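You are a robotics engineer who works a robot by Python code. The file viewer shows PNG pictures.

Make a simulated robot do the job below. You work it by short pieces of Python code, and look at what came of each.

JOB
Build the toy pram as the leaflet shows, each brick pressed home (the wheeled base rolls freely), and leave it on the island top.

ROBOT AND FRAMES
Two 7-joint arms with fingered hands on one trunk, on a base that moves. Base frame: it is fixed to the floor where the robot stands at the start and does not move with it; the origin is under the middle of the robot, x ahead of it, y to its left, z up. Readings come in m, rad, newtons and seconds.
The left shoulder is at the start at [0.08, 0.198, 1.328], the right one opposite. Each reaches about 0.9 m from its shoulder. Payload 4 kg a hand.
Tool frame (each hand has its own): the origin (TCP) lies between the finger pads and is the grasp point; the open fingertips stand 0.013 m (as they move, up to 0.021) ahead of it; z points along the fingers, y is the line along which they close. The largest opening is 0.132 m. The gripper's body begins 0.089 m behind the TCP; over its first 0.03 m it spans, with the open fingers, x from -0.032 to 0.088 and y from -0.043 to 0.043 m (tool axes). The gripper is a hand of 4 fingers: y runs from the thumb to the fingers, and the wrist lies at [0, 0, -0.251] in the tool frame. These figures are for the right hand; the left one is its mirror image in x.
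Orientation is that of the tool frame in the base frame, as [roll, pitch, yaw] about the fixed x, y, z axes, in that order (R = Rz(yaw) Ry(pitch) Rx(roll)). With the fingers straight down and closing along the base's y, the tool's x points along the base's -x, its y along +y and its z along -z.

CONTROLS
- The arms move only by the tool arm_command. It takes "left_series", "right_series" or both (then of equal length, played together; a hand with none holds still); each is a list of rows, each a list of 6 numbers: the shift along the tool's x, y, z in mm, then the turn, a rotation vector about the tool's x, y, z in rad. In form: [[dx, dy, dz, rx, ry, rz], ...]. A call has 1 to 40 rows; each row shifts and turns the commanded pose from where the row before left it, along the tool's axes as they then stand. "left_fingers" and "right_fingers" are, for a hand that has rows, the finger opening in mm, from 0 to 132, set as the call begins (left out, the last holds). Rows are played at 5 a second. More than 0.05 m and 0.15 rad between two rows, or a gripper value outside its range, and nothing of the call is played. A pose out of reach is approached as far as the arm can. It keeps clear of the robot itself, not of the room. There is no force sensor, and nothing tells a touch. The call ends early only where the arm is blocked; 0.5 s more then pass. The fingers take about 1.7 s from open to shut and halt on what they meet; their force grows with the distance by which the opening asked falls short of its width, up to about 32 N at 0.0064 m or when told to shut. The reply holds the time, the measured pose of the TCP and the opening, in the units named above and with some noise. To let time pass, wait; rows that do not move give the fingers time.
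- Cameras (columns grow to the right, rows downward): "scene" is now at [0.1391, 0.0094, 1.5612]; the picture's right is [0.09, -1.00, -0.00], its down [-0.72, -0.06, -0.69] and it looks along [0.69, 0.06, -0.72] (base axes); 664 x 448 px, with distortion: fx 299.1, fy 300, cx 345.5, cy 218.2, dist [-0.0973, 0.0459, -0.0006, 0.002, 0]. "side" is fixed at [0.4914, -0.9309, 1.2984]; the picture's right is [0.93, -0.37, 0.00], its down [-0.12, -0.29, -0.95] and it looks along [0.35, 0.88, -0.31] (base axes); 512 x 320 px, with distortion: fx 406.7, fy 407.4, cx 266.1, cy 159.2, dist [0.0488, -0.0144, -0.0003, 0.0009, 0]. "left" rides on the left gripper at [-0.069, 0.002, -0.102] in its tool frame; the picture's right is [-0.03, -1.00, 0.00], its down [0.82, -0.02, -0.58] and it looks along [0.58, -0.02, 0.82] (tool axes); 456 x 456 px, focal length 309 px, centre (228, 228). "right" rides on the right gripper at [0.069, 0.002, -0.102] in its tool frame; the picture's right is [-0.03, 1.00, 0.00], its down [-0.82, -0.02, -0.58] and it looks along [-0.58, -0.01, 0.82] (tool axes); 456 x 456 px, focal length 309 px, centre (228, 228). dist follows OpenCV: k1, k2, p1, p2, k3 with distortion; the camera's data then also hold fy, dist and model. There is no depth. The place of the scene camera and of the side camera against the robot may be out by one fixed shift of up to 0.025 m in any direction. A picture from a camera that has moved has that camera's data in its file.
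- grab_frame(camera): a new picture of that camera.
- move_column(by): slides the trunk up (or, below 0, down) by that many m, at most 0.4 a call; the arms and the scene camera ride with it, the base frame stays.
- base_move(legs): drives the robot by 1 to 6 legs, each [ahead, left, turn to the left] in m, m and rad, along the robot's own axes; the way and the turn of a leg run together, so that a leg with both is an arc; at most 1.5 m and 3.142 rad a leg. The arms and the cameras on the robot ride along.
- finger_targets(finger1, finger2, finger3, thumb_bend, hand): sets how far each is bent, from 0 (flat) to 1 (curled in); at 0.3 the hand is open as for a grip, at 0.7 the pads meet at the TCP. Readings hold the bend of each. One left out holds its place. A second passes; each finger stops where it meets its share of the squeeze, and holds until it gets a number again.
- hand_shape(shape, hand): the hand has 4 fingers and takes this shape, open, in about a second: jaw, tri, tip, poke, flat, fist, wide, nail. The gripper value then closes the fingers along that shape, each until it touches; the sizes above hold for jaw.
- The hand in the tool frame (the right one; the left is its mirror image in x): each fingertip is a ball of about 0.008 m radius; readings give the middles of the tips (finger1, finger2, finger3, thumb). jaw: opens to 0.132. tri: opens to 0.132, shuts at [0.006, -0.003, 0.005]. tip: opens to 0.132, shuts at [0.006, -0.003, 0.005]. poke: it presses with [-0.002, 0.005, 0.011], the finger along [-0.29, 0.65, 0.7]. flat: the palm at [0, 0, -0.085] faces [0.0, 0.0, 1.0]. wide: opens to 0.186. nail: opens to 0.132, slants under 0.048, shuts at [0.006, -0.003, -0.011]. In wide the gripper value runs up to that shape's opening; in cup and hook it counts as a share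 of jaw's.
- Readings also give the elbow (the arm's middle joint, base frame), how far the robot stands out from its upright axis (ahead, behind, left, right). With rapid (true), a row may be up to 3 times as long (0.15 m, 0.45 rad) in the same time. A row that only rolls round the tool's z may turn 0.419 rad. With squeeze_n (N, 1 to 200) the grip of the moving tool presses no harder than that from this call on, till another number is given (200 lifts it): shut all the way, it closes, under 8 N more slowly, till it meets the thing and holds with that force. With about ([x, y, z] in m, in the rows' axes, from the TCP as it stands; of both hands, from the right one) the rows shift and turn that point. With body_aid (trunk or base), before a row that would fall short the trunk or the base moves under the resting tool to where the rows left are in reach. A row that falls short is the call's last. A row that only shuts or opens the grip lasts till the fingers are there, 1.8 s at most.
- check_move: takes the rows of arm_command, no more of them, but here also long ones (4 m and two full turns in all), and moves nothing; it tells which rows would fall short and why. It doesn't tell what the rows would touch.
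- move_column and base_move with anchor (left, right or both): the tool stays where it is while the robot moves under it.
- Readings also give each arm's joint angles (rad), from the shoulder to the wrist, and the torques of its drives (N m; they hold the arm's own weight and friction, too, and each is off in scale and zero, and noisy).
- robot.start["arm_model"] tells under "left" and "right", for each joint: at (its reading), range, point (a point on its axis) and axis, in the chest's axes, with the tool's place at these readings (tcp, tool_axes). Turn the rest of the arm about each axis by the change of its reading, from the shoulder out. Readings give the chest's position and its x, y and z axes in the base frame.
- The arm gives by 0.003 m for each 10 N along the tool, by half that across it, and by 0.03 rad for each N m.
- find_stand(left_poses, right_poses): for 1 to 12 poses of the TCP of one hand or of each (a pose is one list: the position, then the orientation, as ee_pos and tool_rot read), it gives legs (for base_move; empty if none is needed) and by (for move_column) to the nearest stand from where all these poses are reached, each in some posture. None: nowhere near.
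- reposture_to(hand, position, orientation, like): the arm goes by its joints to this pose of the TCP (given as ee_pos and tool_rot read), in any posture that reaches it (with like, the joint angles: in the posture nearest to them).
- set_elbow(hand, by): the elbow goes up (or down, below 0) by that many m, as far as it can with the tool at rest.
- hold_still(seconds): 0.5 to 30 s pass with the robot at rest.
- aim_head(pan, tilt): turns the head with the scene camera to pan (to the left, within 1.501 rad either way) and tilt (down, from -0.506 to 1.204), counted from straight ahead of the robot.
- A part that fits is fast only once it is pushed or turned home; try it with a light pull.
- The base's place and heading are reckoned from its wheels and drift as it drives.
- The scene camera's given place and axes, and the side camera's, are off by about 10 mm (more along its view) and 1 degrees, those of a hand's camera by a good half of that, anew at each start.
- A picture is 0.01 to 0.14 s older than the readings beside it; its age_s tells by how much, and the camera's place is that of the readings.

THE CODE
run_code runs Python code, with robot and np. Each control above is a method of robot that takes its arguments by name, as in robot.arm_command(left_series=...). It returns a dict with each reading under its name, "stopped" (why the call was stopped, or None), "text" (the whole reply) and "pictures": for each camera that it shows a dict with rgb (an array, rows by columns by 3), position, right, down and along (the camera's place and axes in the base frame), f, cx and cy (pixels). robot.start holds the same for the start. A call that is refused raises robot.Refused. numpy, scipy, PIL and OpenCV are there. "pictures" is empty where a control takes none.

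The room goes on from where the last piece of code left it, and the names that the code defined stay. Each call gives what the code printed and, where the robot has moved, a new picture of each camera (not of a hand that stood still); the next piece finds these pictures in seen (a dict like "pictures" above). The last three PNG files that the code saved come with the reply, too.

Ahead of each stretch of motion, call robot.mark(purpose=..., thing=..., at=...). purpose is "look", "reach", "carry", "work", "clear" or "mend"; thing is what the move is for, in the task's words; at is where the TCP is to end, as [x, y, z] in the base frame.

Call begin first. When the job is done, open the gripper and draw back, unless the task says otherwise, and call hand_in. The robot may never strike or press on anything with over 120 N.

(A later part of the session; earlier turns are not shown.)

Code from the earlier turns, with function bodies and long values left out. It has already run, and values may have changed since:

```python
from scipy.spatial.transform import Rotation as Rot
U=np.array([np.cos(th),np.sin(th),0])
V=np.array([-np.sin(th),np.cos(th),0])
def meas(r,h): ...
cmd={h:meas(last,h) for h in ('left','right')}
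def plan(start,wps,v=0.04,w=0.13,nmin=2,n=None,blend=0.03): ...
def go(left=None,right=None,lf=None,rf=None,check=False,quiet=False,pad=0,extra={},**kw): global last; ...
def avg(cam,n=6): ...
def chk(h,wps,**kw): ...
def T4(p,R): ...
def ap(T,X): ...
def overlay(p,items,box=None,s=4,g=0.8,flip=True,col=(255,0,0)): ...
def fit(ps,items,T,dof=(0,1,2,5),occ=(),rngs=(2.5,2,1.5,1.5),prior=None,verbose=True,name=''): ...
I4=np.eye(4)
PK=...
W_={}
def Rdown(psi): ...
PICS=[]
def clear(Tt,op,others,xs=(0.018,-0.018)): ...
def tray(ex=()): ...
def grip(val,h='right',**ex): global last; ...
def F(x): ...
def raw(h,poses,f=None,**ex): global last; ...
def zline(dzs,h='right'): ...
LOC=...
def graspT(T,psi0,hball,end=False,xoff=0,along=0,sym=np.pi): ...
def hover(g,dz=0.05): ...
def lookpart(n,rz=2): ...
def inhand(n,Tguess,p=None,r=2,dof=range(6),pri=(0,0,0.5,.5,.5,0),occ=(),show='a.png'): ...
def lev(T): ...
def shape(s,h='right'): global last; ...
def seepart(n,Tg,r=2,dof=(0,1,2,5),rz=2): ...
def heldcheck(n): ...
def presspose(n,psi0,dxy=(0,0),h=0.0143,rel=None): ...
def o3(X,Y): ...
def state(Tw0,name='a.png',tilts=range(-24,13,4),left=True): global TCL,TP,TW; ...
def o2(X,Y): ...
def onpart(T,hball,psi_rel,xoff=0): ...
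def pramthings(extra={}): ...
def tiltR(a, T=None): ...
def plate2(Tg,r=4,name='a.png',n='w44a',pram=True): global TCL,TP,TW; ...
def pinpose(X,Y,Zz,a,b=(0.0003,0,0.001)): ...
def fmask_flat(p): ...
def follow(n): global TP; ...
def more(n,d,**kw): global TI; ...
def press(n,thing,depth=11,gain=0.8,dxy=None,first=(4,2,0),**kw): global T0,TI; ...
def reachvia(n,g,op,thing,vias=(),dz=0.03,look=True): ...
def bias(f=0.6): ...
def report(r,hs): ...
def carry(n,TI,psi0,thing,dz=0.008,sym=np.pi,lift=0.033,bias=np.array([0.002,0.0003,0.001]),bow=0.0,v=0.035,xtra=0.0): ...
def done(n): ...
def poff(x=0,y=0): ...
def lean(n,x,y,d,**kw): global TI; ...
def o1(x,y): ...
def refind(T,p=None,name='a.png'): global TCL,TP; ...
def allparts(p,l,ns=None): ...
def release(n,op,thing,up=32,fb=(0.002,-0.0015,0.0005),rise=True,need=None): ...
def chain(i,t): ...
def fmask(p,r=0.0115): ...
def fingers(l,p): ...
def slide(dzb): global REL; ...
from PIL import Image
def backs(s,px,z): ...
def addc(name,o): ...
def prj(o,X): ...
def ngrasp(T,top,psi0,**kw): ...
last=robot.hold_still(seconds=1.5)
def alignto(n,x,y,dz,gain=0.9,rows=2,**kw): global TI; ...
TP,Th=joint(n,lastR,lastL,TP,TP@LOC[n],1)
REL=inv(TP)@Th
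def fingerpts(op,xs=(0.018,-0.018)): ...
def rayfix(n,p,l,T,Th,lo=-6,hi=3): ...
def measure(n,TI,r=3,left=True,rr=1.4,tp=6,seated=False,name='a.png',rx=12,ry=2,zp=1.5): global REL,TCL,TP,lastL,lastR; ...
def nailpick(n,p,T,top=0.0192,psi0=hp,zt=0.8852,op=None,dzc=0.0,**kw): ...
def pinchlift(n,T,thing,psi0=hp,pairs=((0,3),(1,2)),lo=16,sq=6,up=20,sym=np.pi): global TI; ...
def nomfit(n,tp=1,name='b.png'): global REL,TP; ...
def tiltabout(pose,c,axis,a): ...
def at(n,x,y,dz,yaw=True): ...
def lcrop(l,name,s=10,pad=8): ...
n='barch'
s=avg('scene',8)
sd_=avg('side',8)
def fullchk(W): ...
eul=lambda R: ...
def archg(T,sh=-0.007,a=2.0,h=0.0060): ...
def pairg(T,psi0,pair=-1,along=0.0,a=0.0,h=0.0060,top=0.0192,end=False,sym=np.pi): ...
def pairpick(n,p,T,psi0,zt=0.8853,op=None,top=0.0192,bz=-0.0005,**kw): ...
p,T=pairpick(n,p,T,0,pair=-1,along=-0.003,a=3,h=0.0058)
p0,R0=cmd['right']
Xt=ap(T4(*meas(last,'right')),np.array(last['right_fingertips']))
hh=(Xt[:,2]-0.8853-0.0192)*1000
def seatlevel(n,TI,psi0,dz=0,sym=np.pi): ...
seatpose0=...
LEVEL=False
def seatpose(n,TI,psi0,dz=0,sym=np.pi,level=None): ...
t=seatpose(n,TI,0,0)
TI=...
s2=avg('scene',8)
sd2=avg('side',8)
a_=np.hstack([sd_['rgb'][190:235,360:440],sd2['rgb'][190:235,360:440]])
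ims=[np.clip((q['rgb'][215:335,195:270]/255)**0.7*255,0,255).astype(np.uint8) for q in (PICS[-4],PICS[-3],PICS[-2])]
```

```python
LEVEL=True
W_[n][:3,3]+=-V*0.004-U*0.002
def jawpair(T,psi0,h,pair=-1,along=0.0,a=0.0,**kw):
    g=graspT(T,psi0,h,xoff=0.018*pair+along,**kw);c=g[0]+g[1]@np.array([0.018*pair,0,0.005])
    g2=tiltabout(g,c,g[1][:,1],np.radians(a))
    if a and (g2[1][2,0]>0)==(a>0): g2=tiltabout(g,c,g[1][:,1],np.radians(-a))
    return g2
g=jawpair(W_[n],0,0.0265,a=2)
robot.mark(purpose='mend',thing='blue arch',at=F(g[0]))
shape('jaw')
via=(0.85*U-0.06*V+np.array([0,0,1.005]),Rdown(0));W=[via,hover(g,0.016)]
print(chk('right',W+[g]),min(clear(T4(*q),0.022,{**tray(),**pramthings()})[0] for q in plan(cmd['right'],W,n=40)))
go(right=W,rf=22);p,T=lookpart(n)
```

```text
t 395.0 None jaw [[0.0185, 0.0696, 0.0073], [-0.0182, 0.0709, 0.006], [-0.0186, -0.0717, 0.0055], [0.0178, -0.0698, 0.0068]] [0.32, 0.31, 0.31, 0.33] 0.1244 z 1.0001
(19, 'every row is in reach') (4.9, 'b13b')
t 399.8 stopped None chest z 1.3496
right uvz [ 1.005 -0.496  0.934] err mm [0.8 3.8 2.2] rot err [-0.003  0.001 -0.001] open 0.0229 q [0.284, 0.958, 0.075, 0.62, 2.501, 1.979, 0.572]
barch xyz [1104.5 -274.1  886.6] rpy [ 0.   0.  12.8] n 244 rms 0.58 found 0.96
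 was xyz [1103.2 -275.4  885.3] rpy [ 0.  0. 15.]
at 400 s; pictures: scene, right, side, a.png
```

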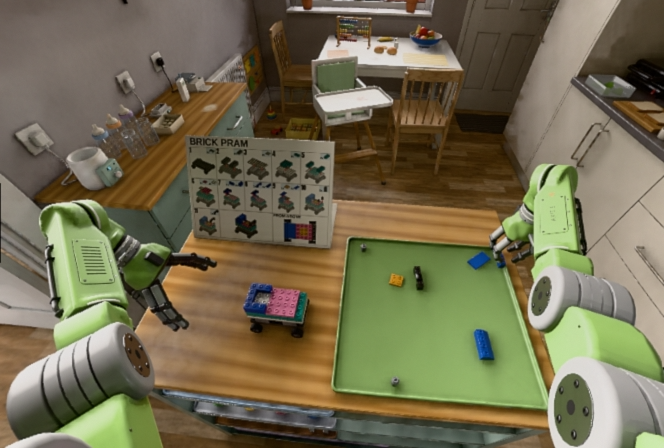

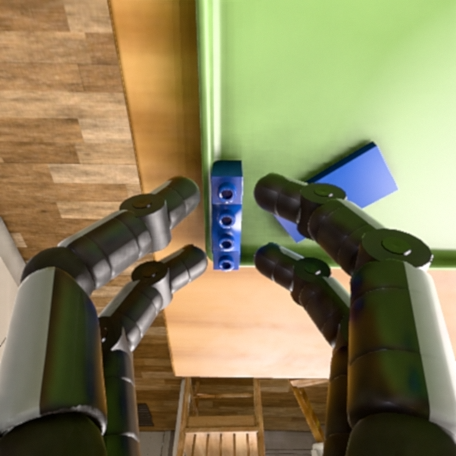

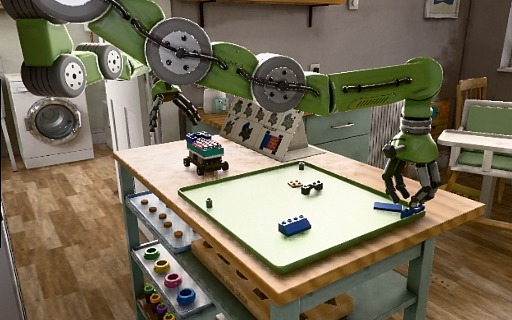

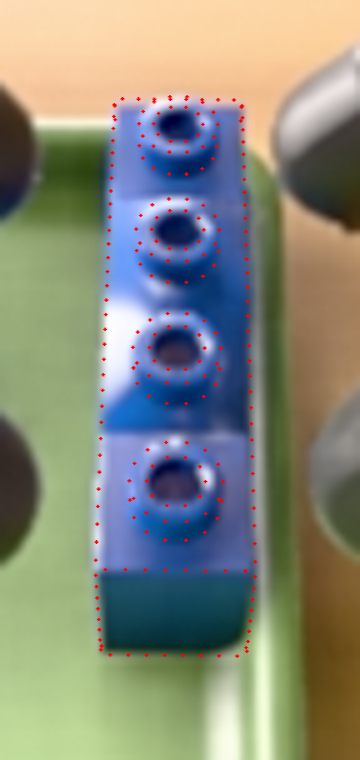

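```python
T1=T.copy();T1[2,3]=0.8855;T1=fit(p,[(PK[n],I4)],T1,dof=(0,1,5),name=n);W_[n]=T1;print(T1[:3,3]@U,T1[:3,3]@V)
g=jawpair(T1,0,0.0252,a=2,along=-0.002);b=bias(0.6);b[2]=-0.0003;g=(g[0]+b,g[1]);print(chk('right',[g]))
go(right=[g],v=0.014)
grip(0,squeeze_n=7);p,TI=inhand(n,T1,pri=(0,0,.5,.5,.5,0));Xt=ap(p['tool'],np.array(last['right_fingertips']));print((Xt[:,2]-0.8855)*1000)
```

```text
barch xyz [1105.3 -273.9  885.5] rpy [ 0.   0.  12.9] n 239 rms 0.58 found 0.96
1.0240916661455777 -0.4978725642985691
(2, 'every row is in reach')
t 401.3 stopped None chest z 1.342
right uvz [ 1.004 -0.5    0.915] err mm [0.8 0.5 0.4] rot err [-0.001  0.002  0.   ] open 0.0229 q [0.284, 0.984, 0.023, 0.611, 2.527, 1.927, 0.634]
t 402.8 stopped None chest z 1.3421
right uvz [ 1.005 -0.499  0.918] err mm [2.1 1.4 3. ] rot err [-0.003 -0.001  0.   ] open 0.0 q [0.286, 0.979, 0.028, 0.618, 2.522, 1.936, 0.628]
[[0.0181, 0.0098, 0.0056], [-0.0177, 0.0085, 0.0062], [-0.0178, -0.0087, 0.0062], [0.018, -0.0073, 0.0052]] [0.69, 0.69, 0.69, 0.7]
held barch xyz [1104.6 -275.8  886.4] rpy [-0.1  0.8 13.3] n 119 rms 0.49 found 0.98
  in tool xyz [-16.6  -0.4  32. ] rpy [-179.9   -2.8  179.5]
[26.045 26.701 26.749 26.492]
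at 403 s; pictures: scene, right, side, a.png
```

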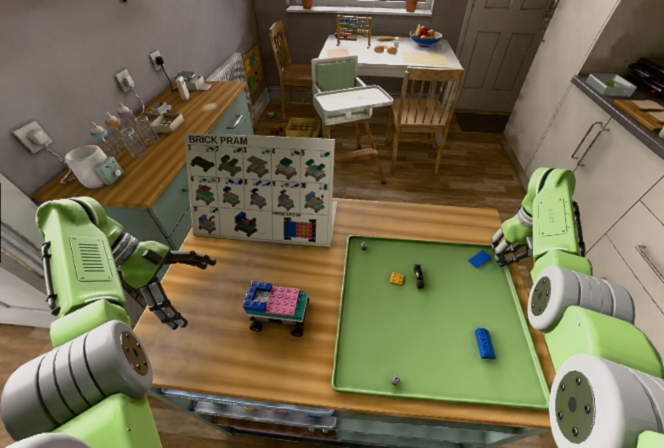

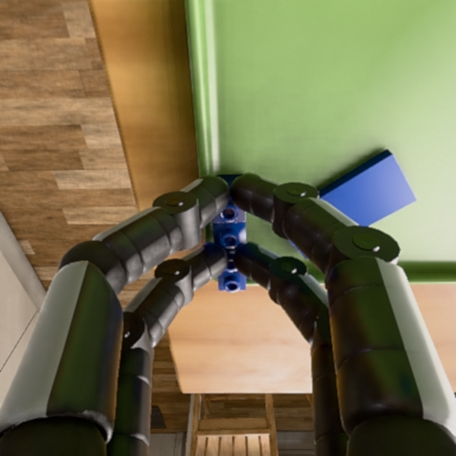

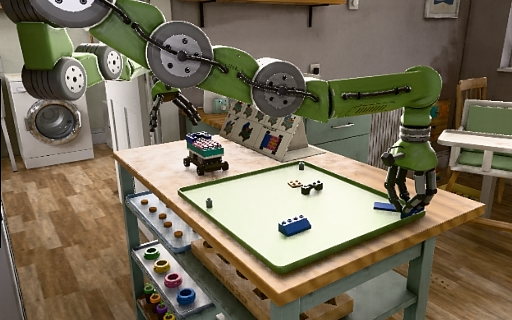

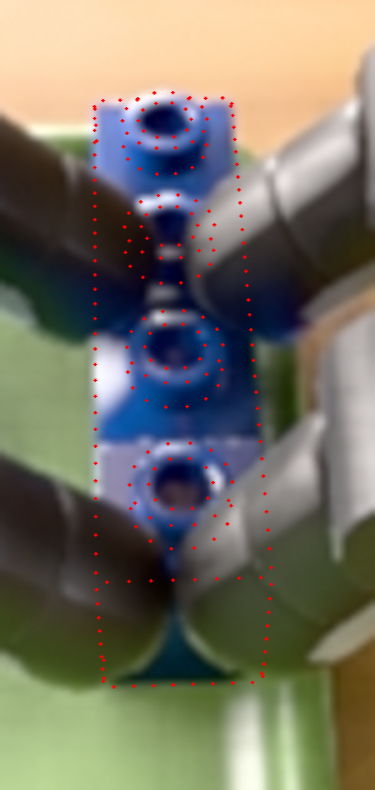

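```python
p0,R0=cmd['right'];up=np.array([0,0,0.0008])
W=[(p0+up-U*0.039+V*0.007,R0),(p0+up-U*0.066+V*0.028,R0)]
robot.mark(purpose='mend',thing='blue arch',at=F(W[-1][0]))
go(right=W,v=0.012,blend=0.01);print(last['right_fingertips'])
p,TI2=inhand(n,T4(*meas(last,'right'))@TI,r=5,pri=(0,0,.5,.5,.5,0));T=p['tool']@TI2;print(T[:3,3]@U,T[:3,3]@V)
```

```text
t 404.8 stopped None chest z 1.3445
right uvz [ 0.938 -0.471  0.917] err mm [1.1 1.8 1. ] rot err [-0.007 -0.005 -0.   ] open 0.0 q [0.272, 0.517, 0.339, 1.018, 2.299, 2.314, 0.421]
[[0.0182, 0.0077, 0.0056], [-0.0177, 0.0085, 0.0062], [-0.0178, -0.0087, 0.0062], [0.018, -0.0073, 0.0052]]
held barch xyz [1033.2 -262.1  885.4] rpy [-0.7  1.  13.9] n 116 rms 0.46 found 0.98
  in tool xyz [-16.4  -0.6  31.9] rpy [179.8  -3.2 179. ]
0.9560590577417398 -0.47128378107462154
at 405 s; pictures: scene, right, side, a.png
```

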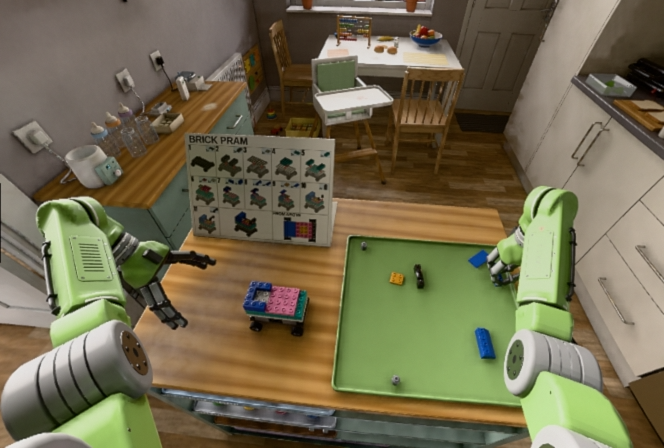

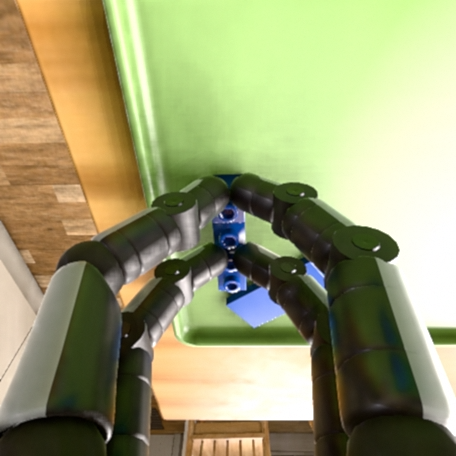

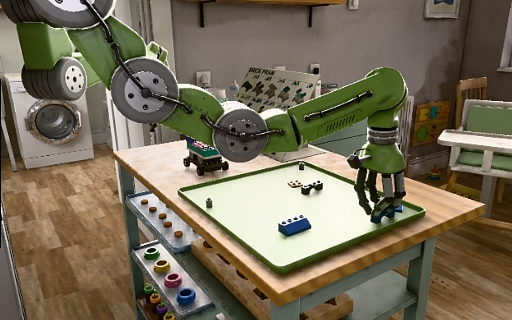

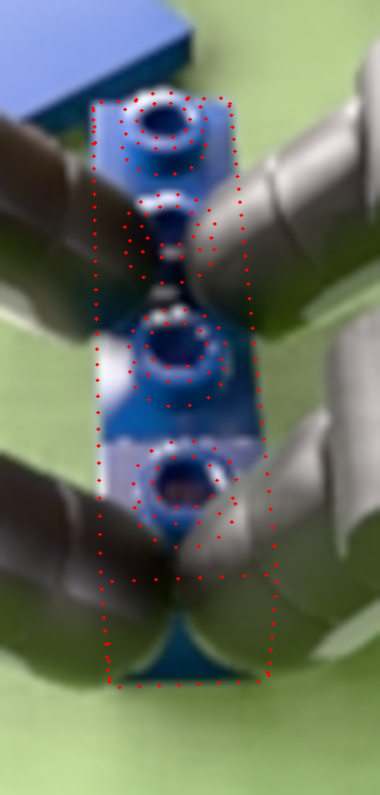

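```python
raw('right',zline([0.5,1.0,1.2]),f=27,squeeze_n=200);print(last['right_fingertips'])
p,T,Ti=seepart(n,lev(T),r=3);T[2,3]=0.8853;T=fit(p,[(PK[n],I4)],T,dof=(0,1,5),name=n);W_[n]=T
g=graspT(T,0,0.0145);b=bias(0.6);b[2]=0;g=(g[0]+b,g[1]);print(clear(T4(*g),0.027,tray([n])))
robot.mark(purpose='reach',thing='blue arch',at=F(g[0]))
go(right=[g],v=0.014)
p,T,Ti=seepart(n,T,r=2);overlay(p,[(PK[n],T)],s=5).save('a.png')
```

```text
t 406.7 stopped None chest z 1.3444
right uvz [ 0.938 -0.471  0.916] err mm [ 0.9  1.4 -0.3] rot err [-0.005  0.002  0.   ] open 0.027 q [0.274, 0.518, 0.339, 1.012, 2.297, 2.32, 0.417]
   torq [0.15, 11.63, 15.97, 4.8, -0.38, 0.28, -0.03]
[[0.018, 0.021, 0.0054], [-0.0182, 0.0218, 0.005], [-0.0181, -0.0214, 0.0049], [0.0178, -0.0215, 0.0054]]
barch xyz [1033.2 -261.7  885.5] rpy [ 0.   0.  14.2] n 240 rms 0.46 found 0.97
  in tool xyz [-17.    0.   31.6] rpy [-179.7   -1.8  178.7] 0.027
barch xyz [1033.3 -261.7  885.3] rpy [ 0.   0.  14.2] n 240 rms 0.46 found 0.97
[(11.4, 'tile'), (128.4, 'slope'), (151.3, 'karch')]
t 408.0 stopped None chest z 1.3444
right uvz [ 0.956 -0.47   0.905] err mm [0.4 2.2 0.2] rot err [-0.003 -0.002 -0.001] open 0.027 q [0.26, 0.658, 0.234, 0.881, 2.36, 2.206, 0.48]
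barch xyz [1032.3 -260.4  886. ] rpy [ 0.  0. 14.] n 235 rms 0.45 found 0.97
  in tool xyz [ 0.9  0.3 19. ] rpy [-179.8   -0.1 -179.9] 0.027
at 408 s; pictures: scene, right, side, a.png
```

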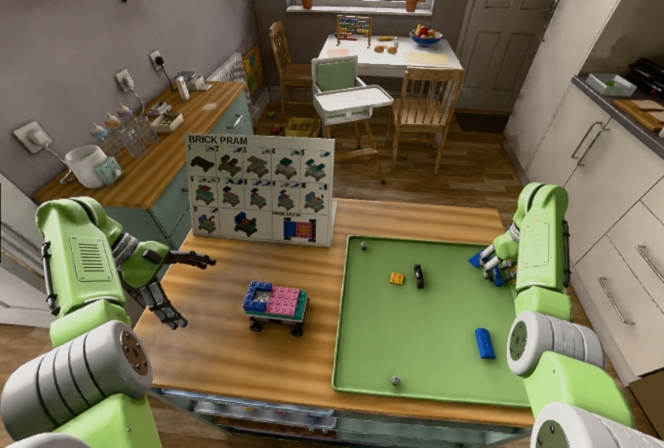

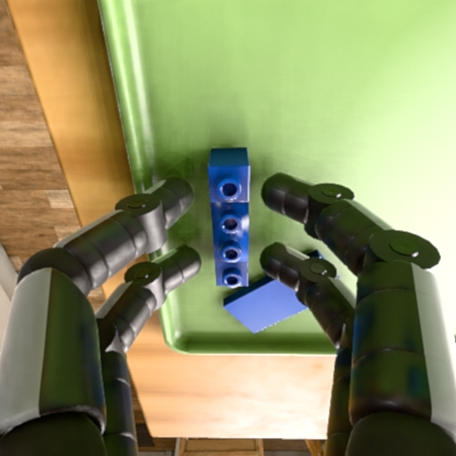

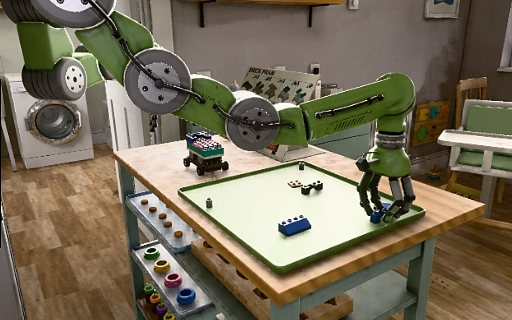

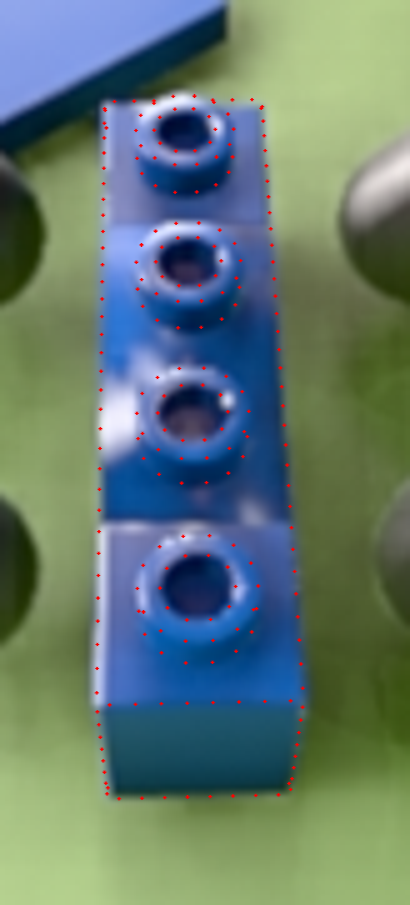

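```python
grip(0);p,TI=inhand(n,T,pri=(0,0,.5,.5,.5,0),show='b.png')
robot.mark(purpose='carry',thing='blue arch',at=F(seatpose(n,TI,0)[0]))
raw('right',plan(cmd['right'],zline([15]),v=0.012));print(last['right_fingertips'])
p,TI=inhand(n,T4(*meas(last,'right'))@TI,pri=(0,0,.3,.3,.3,0))
t=seatpose(n,TI,0,0);print(clear(T4(*t),0.012,pramthings()),clear(T4(*t),0.026,pramthings()))
```

```text
t 409.6 stopped None chest z 1.3444
right uvz [ 0.956 -0.47   0.905] err mm [0.4 2.3 0.1] rot err [-0.003 -0.004 -0.001] open 0.0115 q [0.258, 0.656, 0.234, 0.883, 2.36, 2.206, 0.482]
[[0.0179, 0.0123, 0.0037], [-0.0179, 0.0121, 0.0048], [-0.0179, -0.013, 0.0032], [0.0175, -0.0112, 0.0043]] [0.67, 0.68, 0.68, 0.67]
held barch xyz [1031.8 -261.   887. ] rpy [-0.8 -0.4 12.8] n 183 rms 0.43 found 0.99
  in tool xyz [ 1.5 -0.3 17.9] rpy [ 179.4    0.2 -178.7]
t 410.6 stopped None chest z 1.3444
right uvz [ 0.957 -0.471  0.92 ] err mm [ 1.4  1.3 -0.1] rot err [-0.003 -0.004 -0.001] open 0.0115 q [0.26, 0.646, 0.272, 0.894, 2.32, 2.269, 0.44]
   torq [0.54, 12.41, 15.57, 4.76, -0.28, 0.2, -0.09]
[[0.0179, 0.0123, 0.0037], [-0.0179, 0.0121, 0.0048], [-0.0179, -0.013, 0.0032], [0.0175, -0.0112, 0.0043]]
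held barch xyz [1033.  -262.   901.7] rpy [-0.6 -0.5 12.8] n 182 rms 0.43 found 0.97
  in tool xyz [ 1.4 -0.3 18. ] rpy [ 179.6    0.3 -178.7]
[(1.0, 'b13a'), (1.4, 'b13b'), (7.8, 'b12')] [(1.5, 'b13a'), (1.8, 'b13b'), (5.1, 'b12')]
at 411 s; pictures: scene, right, side, b.png, a.png
```

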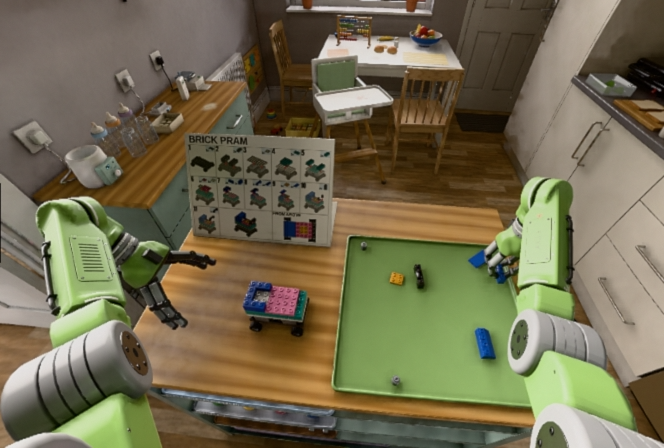

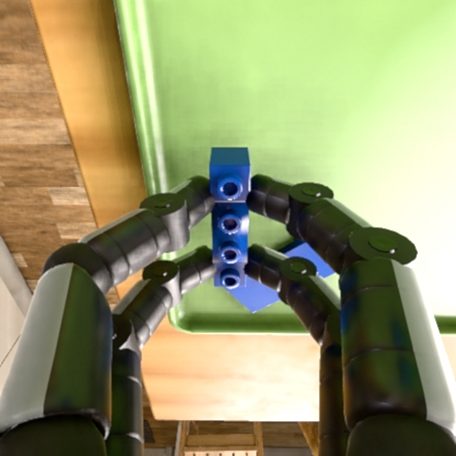

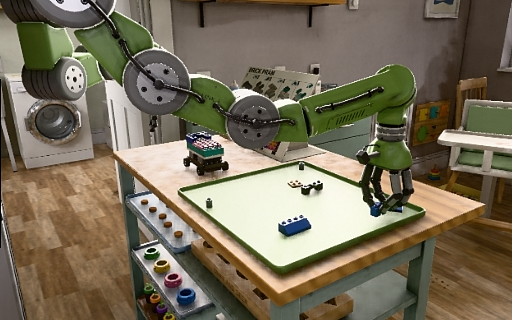

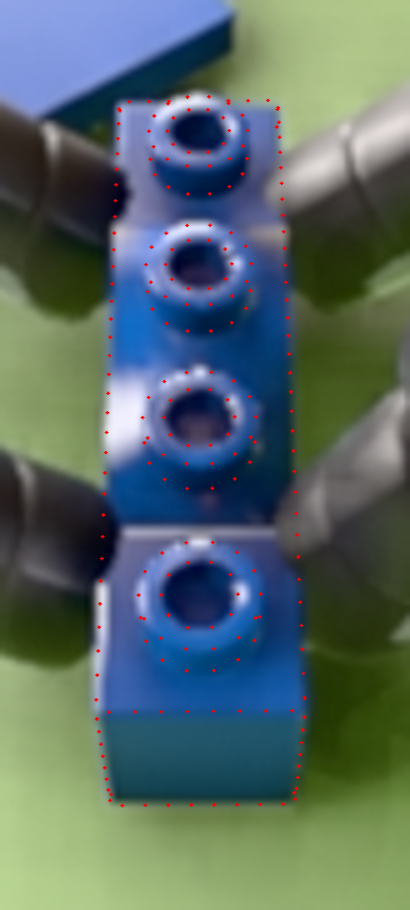

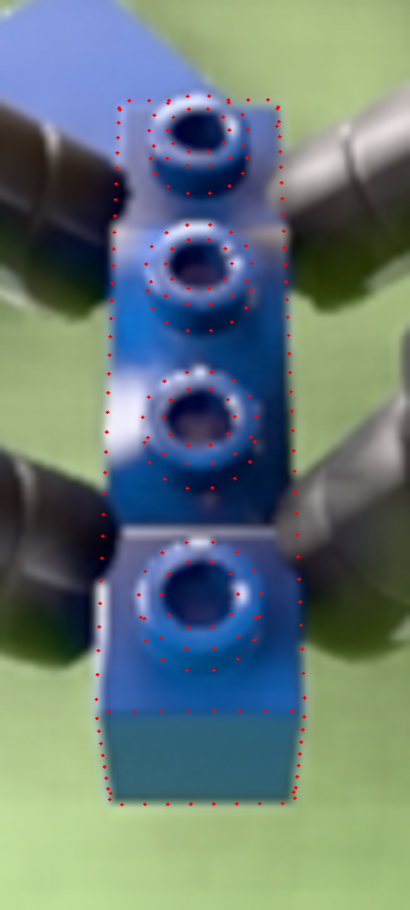

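```python
TI[2,3]+=0.0007;TI[0,3]-=0.0005
if carry(n,TI,0,'blue arch',dz=0.008,lift=0.014,bias=poff(0,-1)):
    print(last['right_fingertips']);TI=measure(n,TI,tp=2,rx=5,zp=3)
```

```text
t 415.8 stopped None chest z 1.3564
right uvz [0.797 0.101 1.002] err mm [-1.9  1.8 -2.4] rot err [-0.002  0.002  0.002] open 0.0115 q [-0.843, 0.752, 0.213, 1.012, 2.072, 2.606, 1.311]
[[0.0179, 0.0123, 0.0037], [-0.0179, 0.0121, 0.0048], [-0.0179, -0.013, 0.0032], [0.0184, -0.0109, 0.0038]]
R only: dXYZ [ 0.4  -0.23  7.83] rot [-0.53 -0.53  0.07]
   joint n [1286, 173, 1020, 88] found [0.93, 0.92, 0.96, 0.9] rms 0.28
JOINT: dXYZ [0.45 0.36 6.88] rot [-0.32 -0.5   0.08] | in tool xyz [ 1.4 -0.2 18.3] rpy [ 179.6   -0.2 -178.6] | pram xyz [761.7 241.4 912.4] rpy [  0.    0.  -78.4]
at 416 s; pictures: scene, right, side, a.png
```

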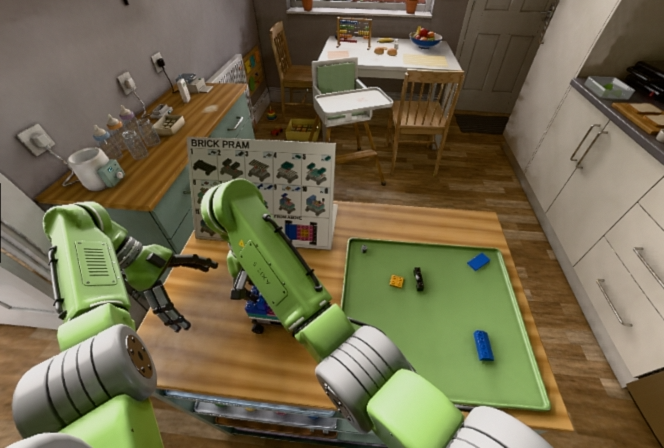

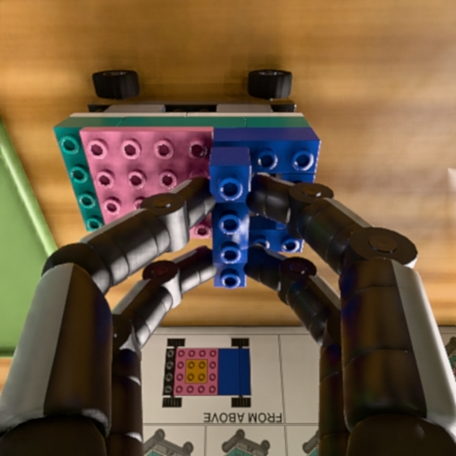

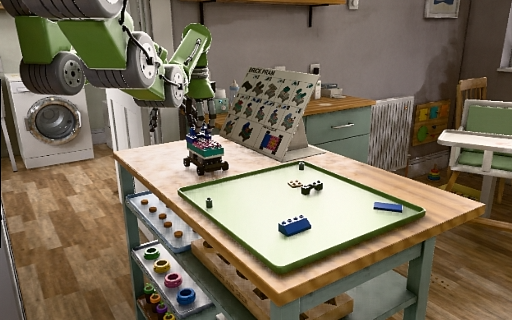

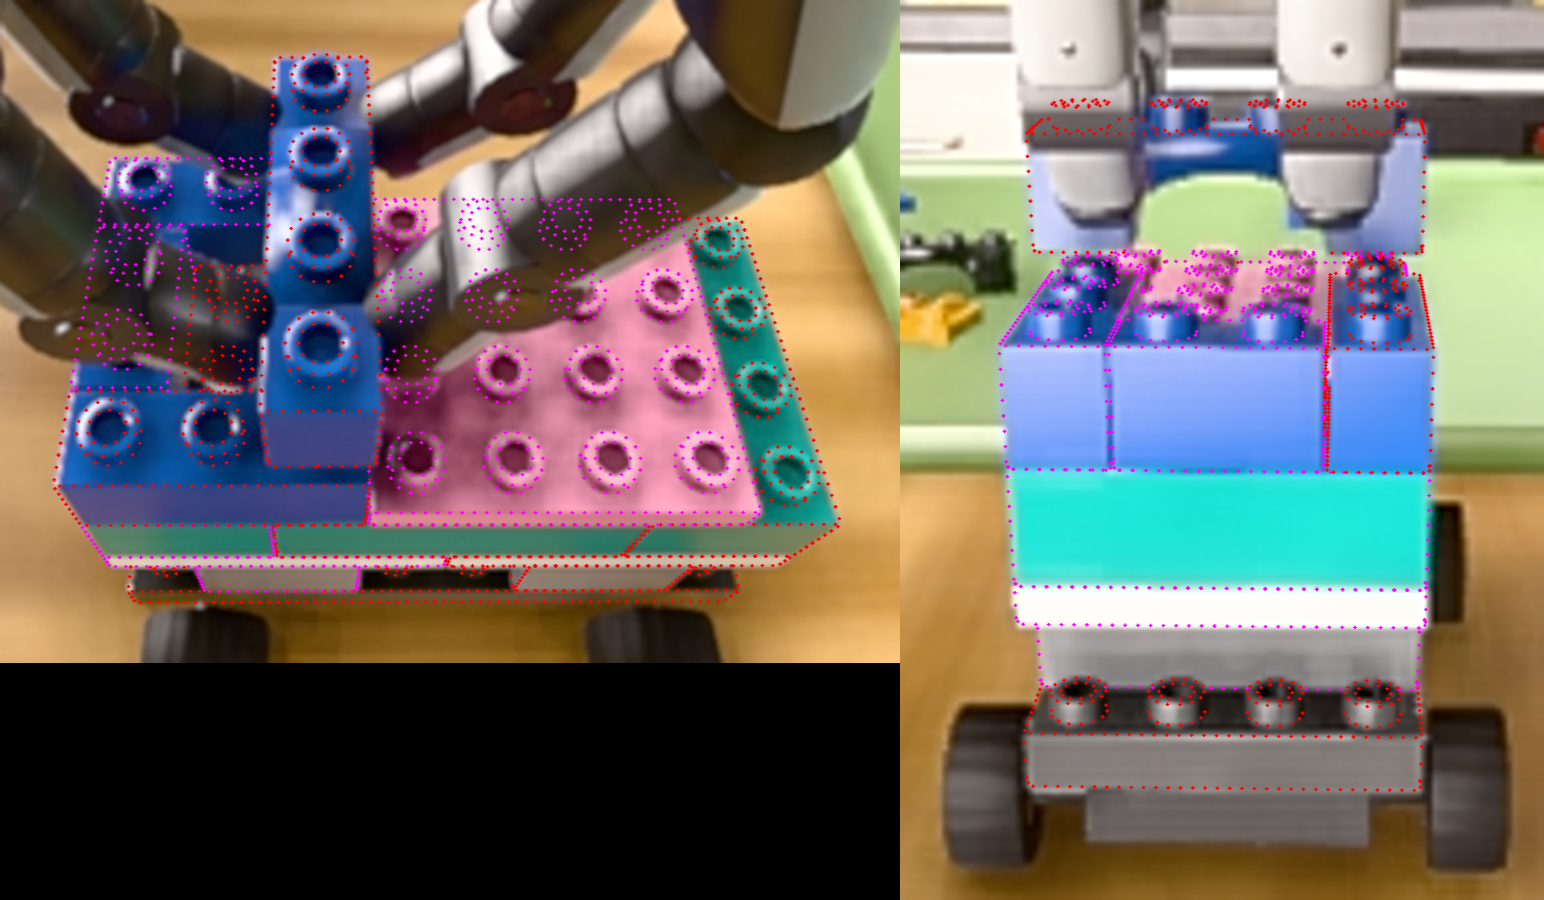

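```python
press(n,'blue arch',depth=8,gain=0.8,first=(5,3,1.5,0),tp=2,zp=3)
```

```text
t 417.5 stopped None chest z 1.356
right uvz [0.797 0.101 0.998] err mm [-1.6  1.3  8.6] rot err [ 0.009 -0.002  0.003] open 0.0118 q [-0.841, 0.752, 0.192, 1.026, 2.107, 2.567, 1.342]
   torq [1.39, 6.04, 5.42, 1.17, -0.43, -0.23, -0.06]
F 15.858457848656746 [[0.0179, 0.0123, 0.0037], [-0.0179, 0.0121, 0.0048], [-0.0179, -0.013, 0.0032], [0.0184, -0.0109, 0.0038]]
R only: dXYZ [ 1.4  -0.72  4.44] rot [-0.26  0.91 -0.06]
   joint n [1246, 168, 944, 93] found [0.92, 0.94, 0.97, 0.91] rms 0.28
JOINT: dXYZ [ 1.43 -0.66  4.28] rot [-0.29  0.91 -0.05] | in tool xyz [ 1.5 -0.3 17.2] rpy [-179.6   -0.5 -178.4] | pram xyz [762.4 242.5 912.1] rpy [  0.    0.  -78.4]
at 418 s; pictures: scene, right, side, b.png
```

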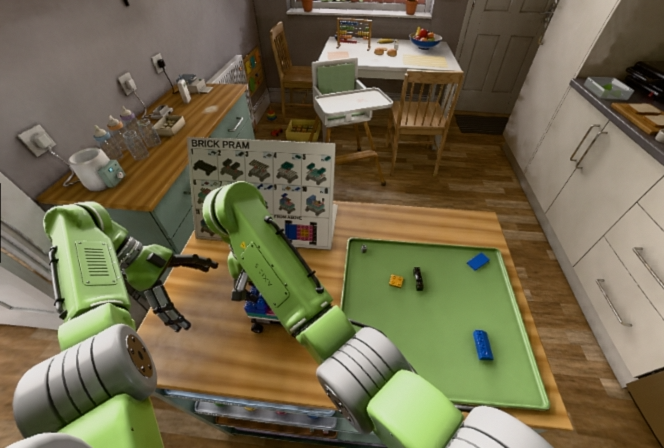

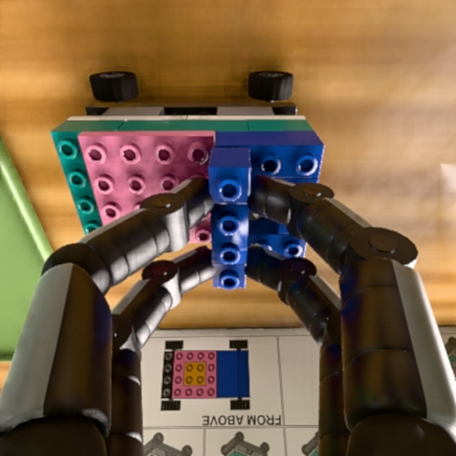

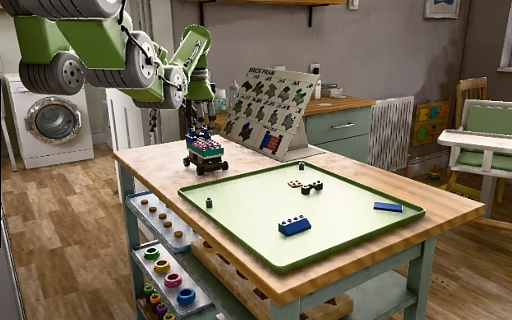

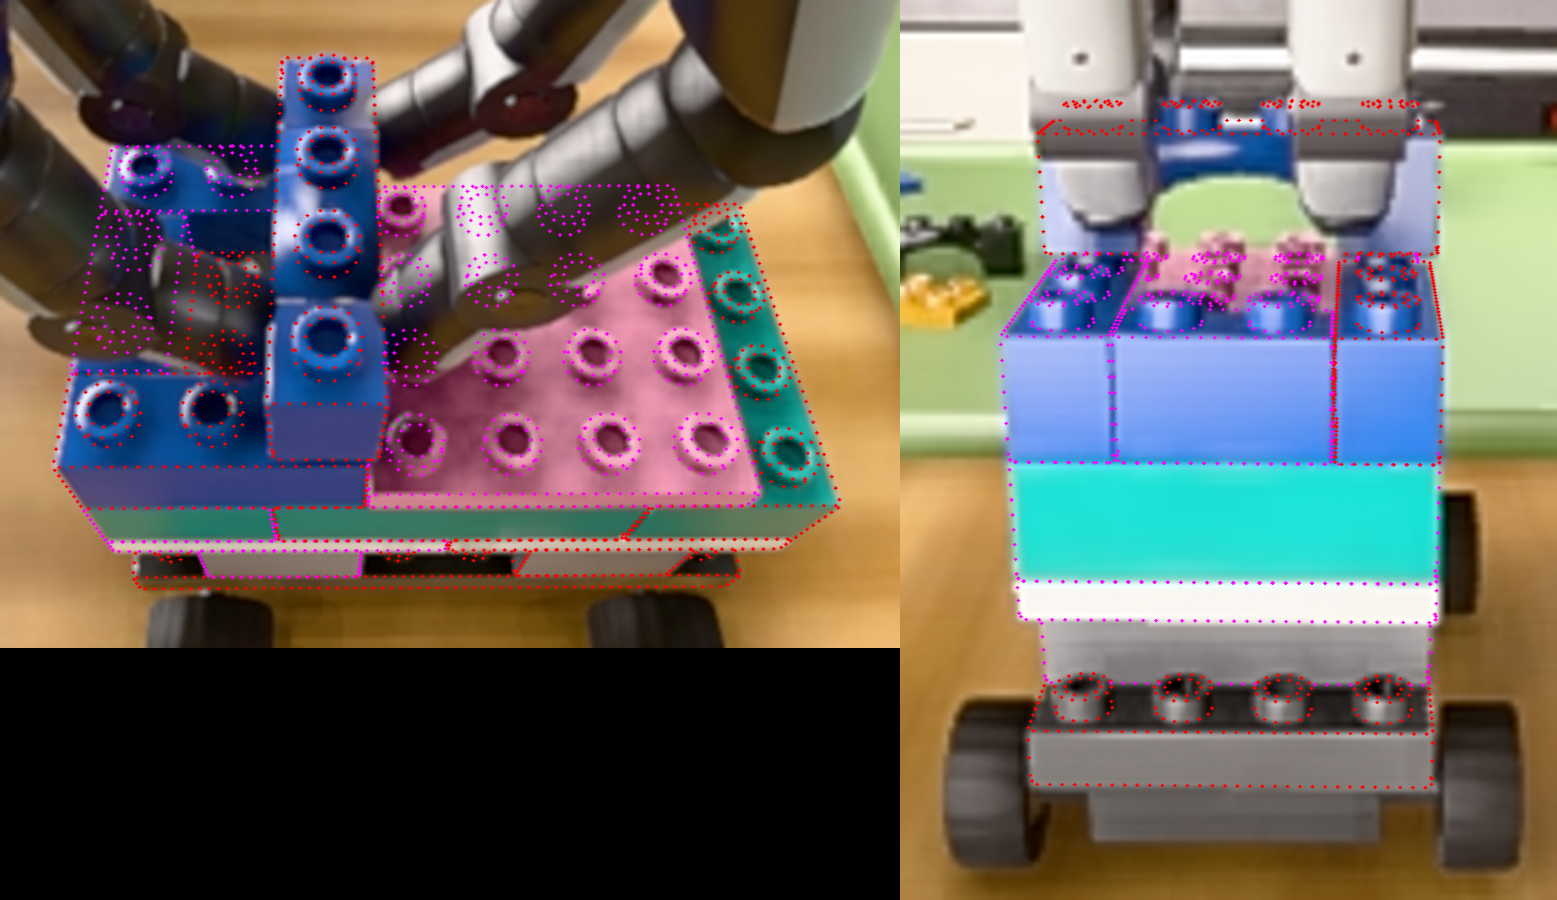

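```python
def relift(n,dz=5.3,x=0,y=0,**kw):
    global TI
    E=(REL[:3,3]-LOC[n][:3,3])*1000;p0,R0=cmd['right'];pm=meas(last,'right')[0];z=pm[2]+(dz-E[2])*1e-3-0.0003
    d=TP[:3,:3]@np.array([x-E[0],y-E[1],0])*1e-3
    robot.mark(purpose='mend',thing=kw.pop('thing'),at=F(pm+d))
    raw('right',[(np.r_[p0[:2],(p0[2]+z)/2],R0),(np.r_[p0[:2],z],R0),(np.r_[p0[:2]+d[:2],z],R0)]);print(last['right_fingertips']);TI=measure(n,TI,**{**dict(rx=3,tp=2,zp=3),**kw})
relift(n,5.6,thing='blue arch')
```

```text
t 418.5 stopped None chest z 1.3565
right uvz [0.797 0.102 0.999] err mm [-2.5  0.1 -0.1] rot err [-0.001  0.001  0.003] open 0.0117 q [-0.843, 0.754, 0.202, 1.016, 2.086, 2.592, 1.325]
   torq [0.59, 11.83, 13.98, 4.17, -0.34, 0.1, -0.09]
[[0.0179, 0.0123, 0.0037], [-0.0179, 0.0121, 0.0048], [-0.0179, -0.013, 0.0032], [0.0191, -0.0117, 0.0036]]
R only: dXYZ [ 1.13 -0.82  4.81] rot [-0.5   0.39  0.04]
   joint n [1246, 174, 949, 89] found [0.93, 0.93, 0.97, 0.93] rms 0.26
JOINT: dXYZ [ 1.2  -0.45  4.25] rot [-0.33  0.37 -0.13] | in tool xyz [ 1.4 -0.2 18.1] rpy [-179.6   -0.3 -178.4] | pram xyz [761.7 242.5 912.2] rpy [  0.    0.  -78.4]
at 419 s; pictures: scene, side, a.png
```

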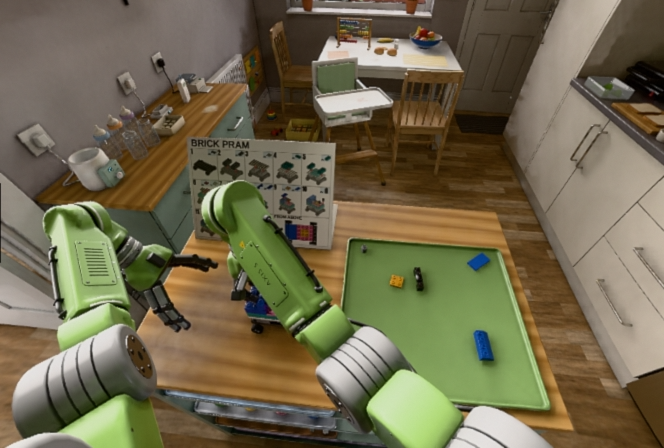

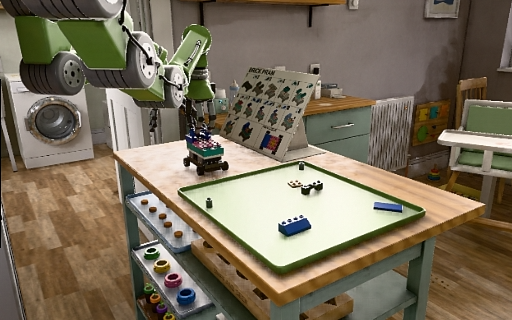

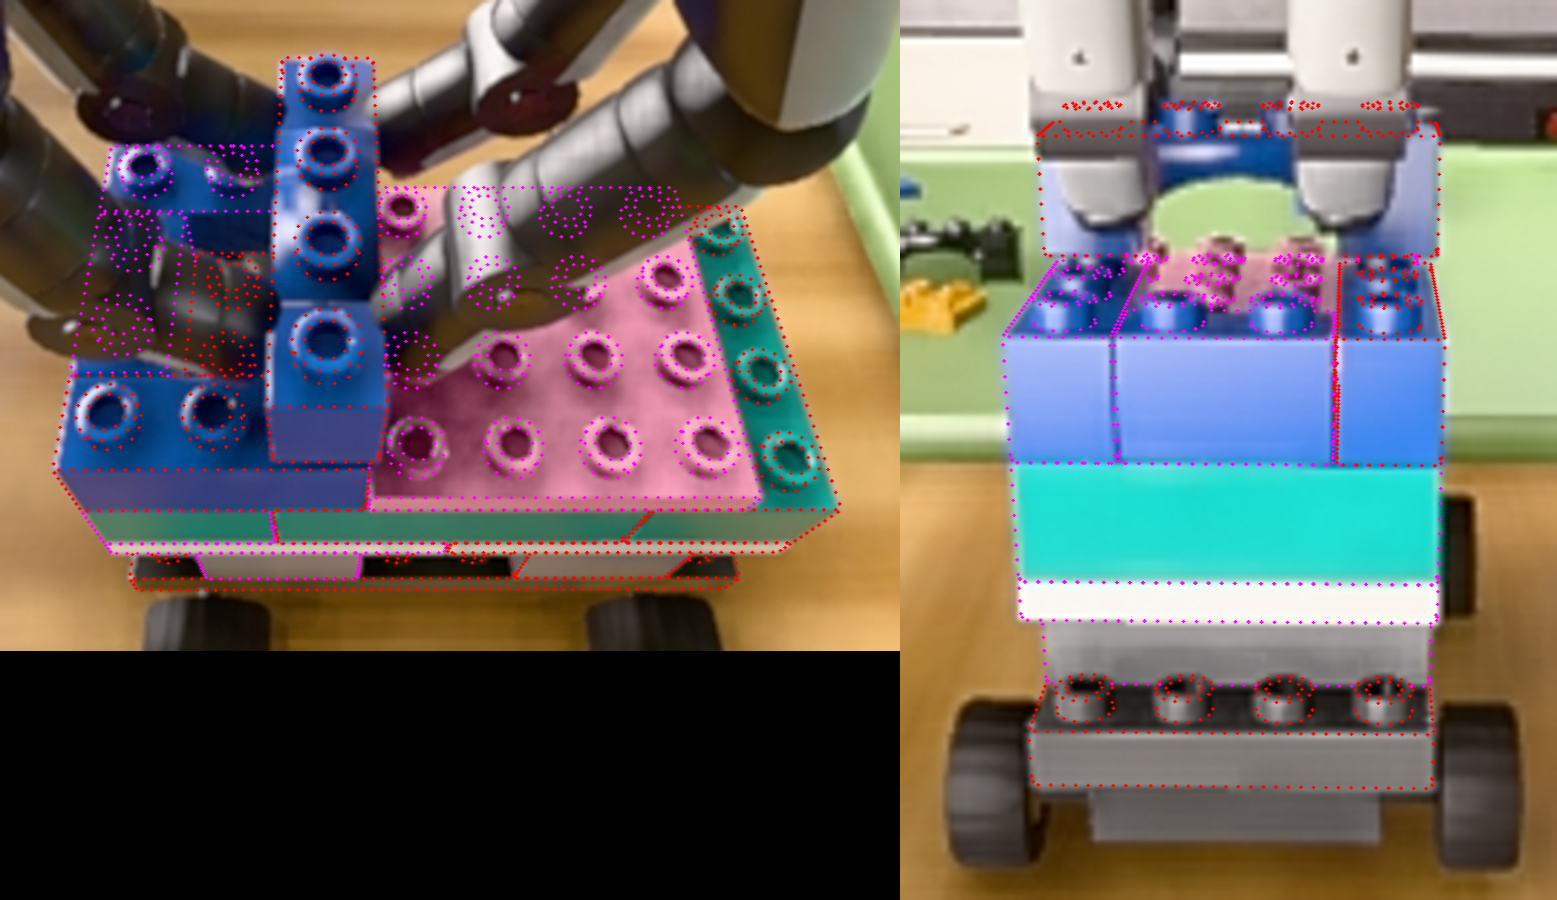

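```python
raw('right',[at(n,1.1,-0.4,5.6),at(n,0,0,5.6)]);TI=measure(n,TI,rx=3,tp=2,zp=3)
```

```text
t 419.6 stopped None chest z 1.3566
right uvz [0.799 0.103 0.998] err mm [-0.6  0.8 -1.8] rot err [-0.003  0.     0.   ] open 0.0117 q [-0.845, 0.761, 0.197, 1.009, 2.089, 2.585, 1.33]
   torq [1.07, 12.43, 15.39, 5.4, -0.15, 0.04, -0.06]
R only: dXYZ [ 1.06 -0.26  4.84] rot [-0.34  0.27  0.16]
   joint n [1254, 175, 946, 89] found [0.94, 0.91, 0.97, 0.94] rms 0.27
JOINT: dXYZ [1.11 0.08 4.28] rot [-0.19  0.25  0.15] | in tool xyz [ 1.4 -0.2 18. ] rpy [-179.6   -0.1 -178.6] | pram xyz [763.3 244.2 911.9] rpy [  0.    0.  -78.4]
at 420 s; pictures: scene, side, a.png
```

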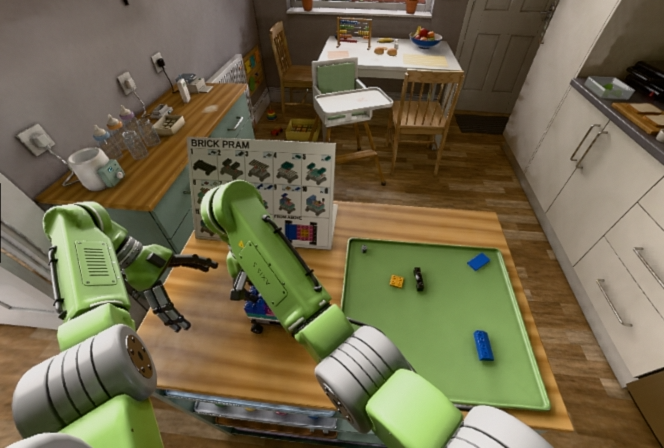

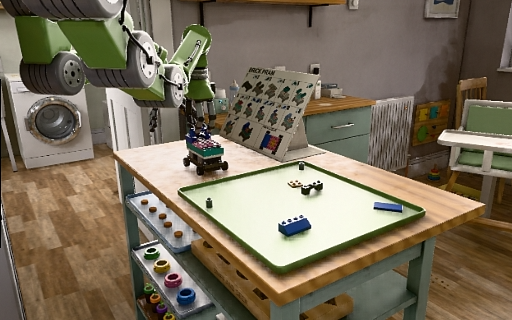

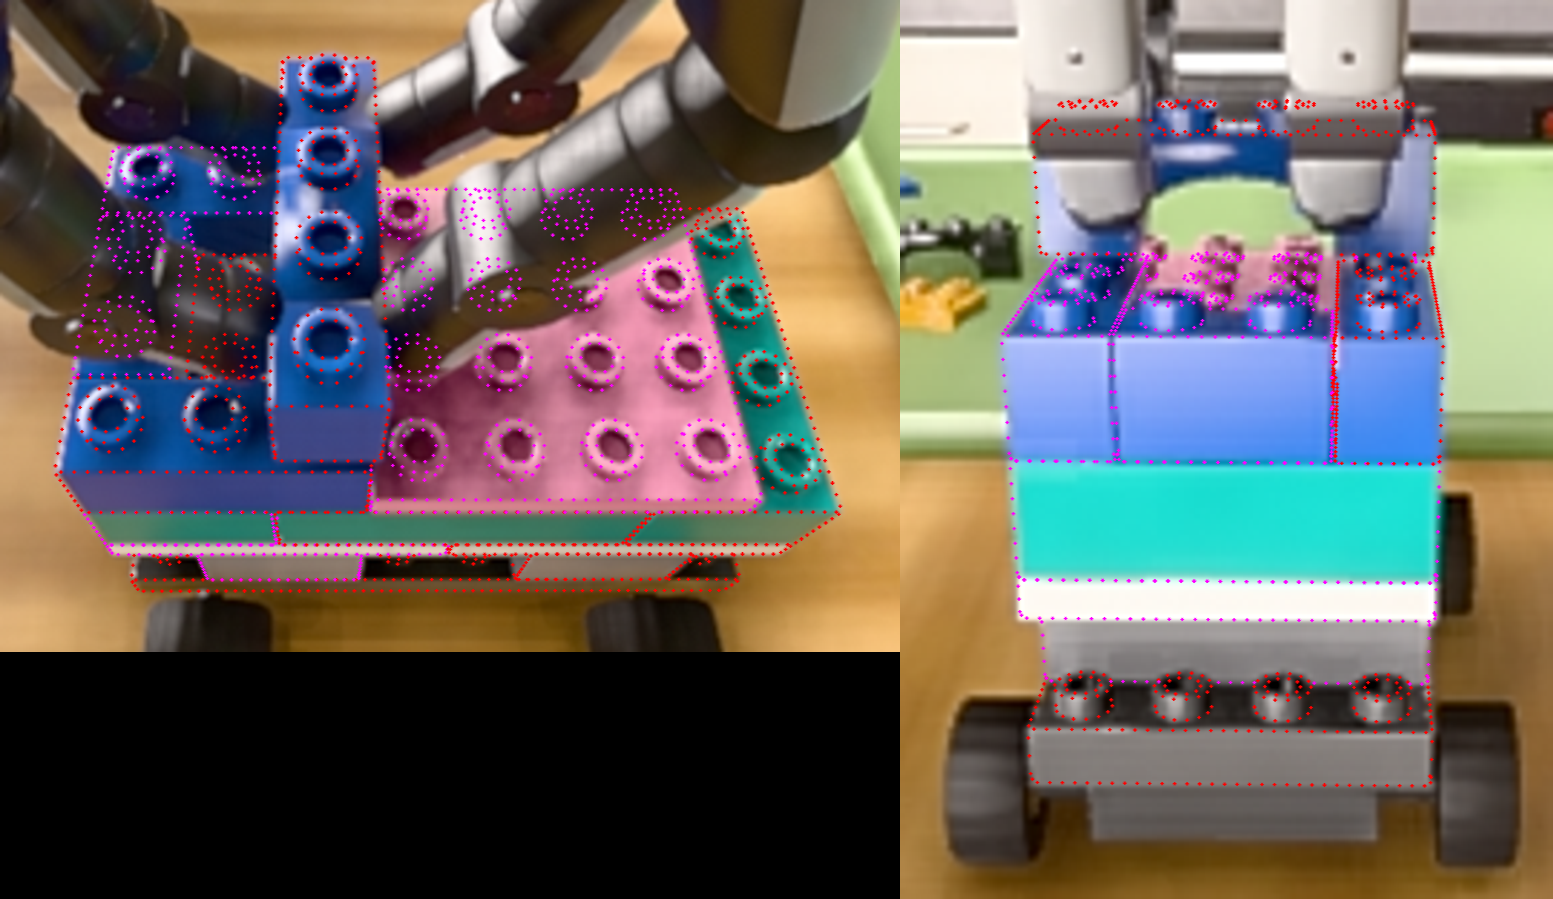

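```python
raw('right',[at(n,1.1,0.1,6.8),at(n,1.1,0.1,6.8),at(n,0,0,6.6)]);TI=measure(n,TI,rx=3,tp=2,zp=3)
```

```text
t 420.4 stopped None chest z 1.3567
right uvz [0.798 0.105 1.001] err mm [-1.5  1.1 -1.7] rot err [-0.003  0.     0.003] open 0.0117 q [-0.846, 0.77, 0.195, 1.002, 2.089, 2.587, 1.332]
   torq [0.57, 12.98, 15.34, 4.83, -0.23, 0.14, -0.03]
R only: dXYZ [-0.14  0.31  6.85] rot [-0.26  0.23  0.04]
   joint n [1279, 175, 1013, 90] found [0.93, 0.93, 0.98, 0.88] rms 0.26
JOINT: dXYZ [-0.1   0.61  6.37] rot [-0.15  0.21 -0.  ] | in tool xyz [ 1.3 -0.2 18.1] rpy [-179.6   -0.1 -178.5] | pram xyz [761.9 244.3 912.1] rpy [  0.    0.  -78.4]
at 420 s; pictures: scene, side, a.png
```

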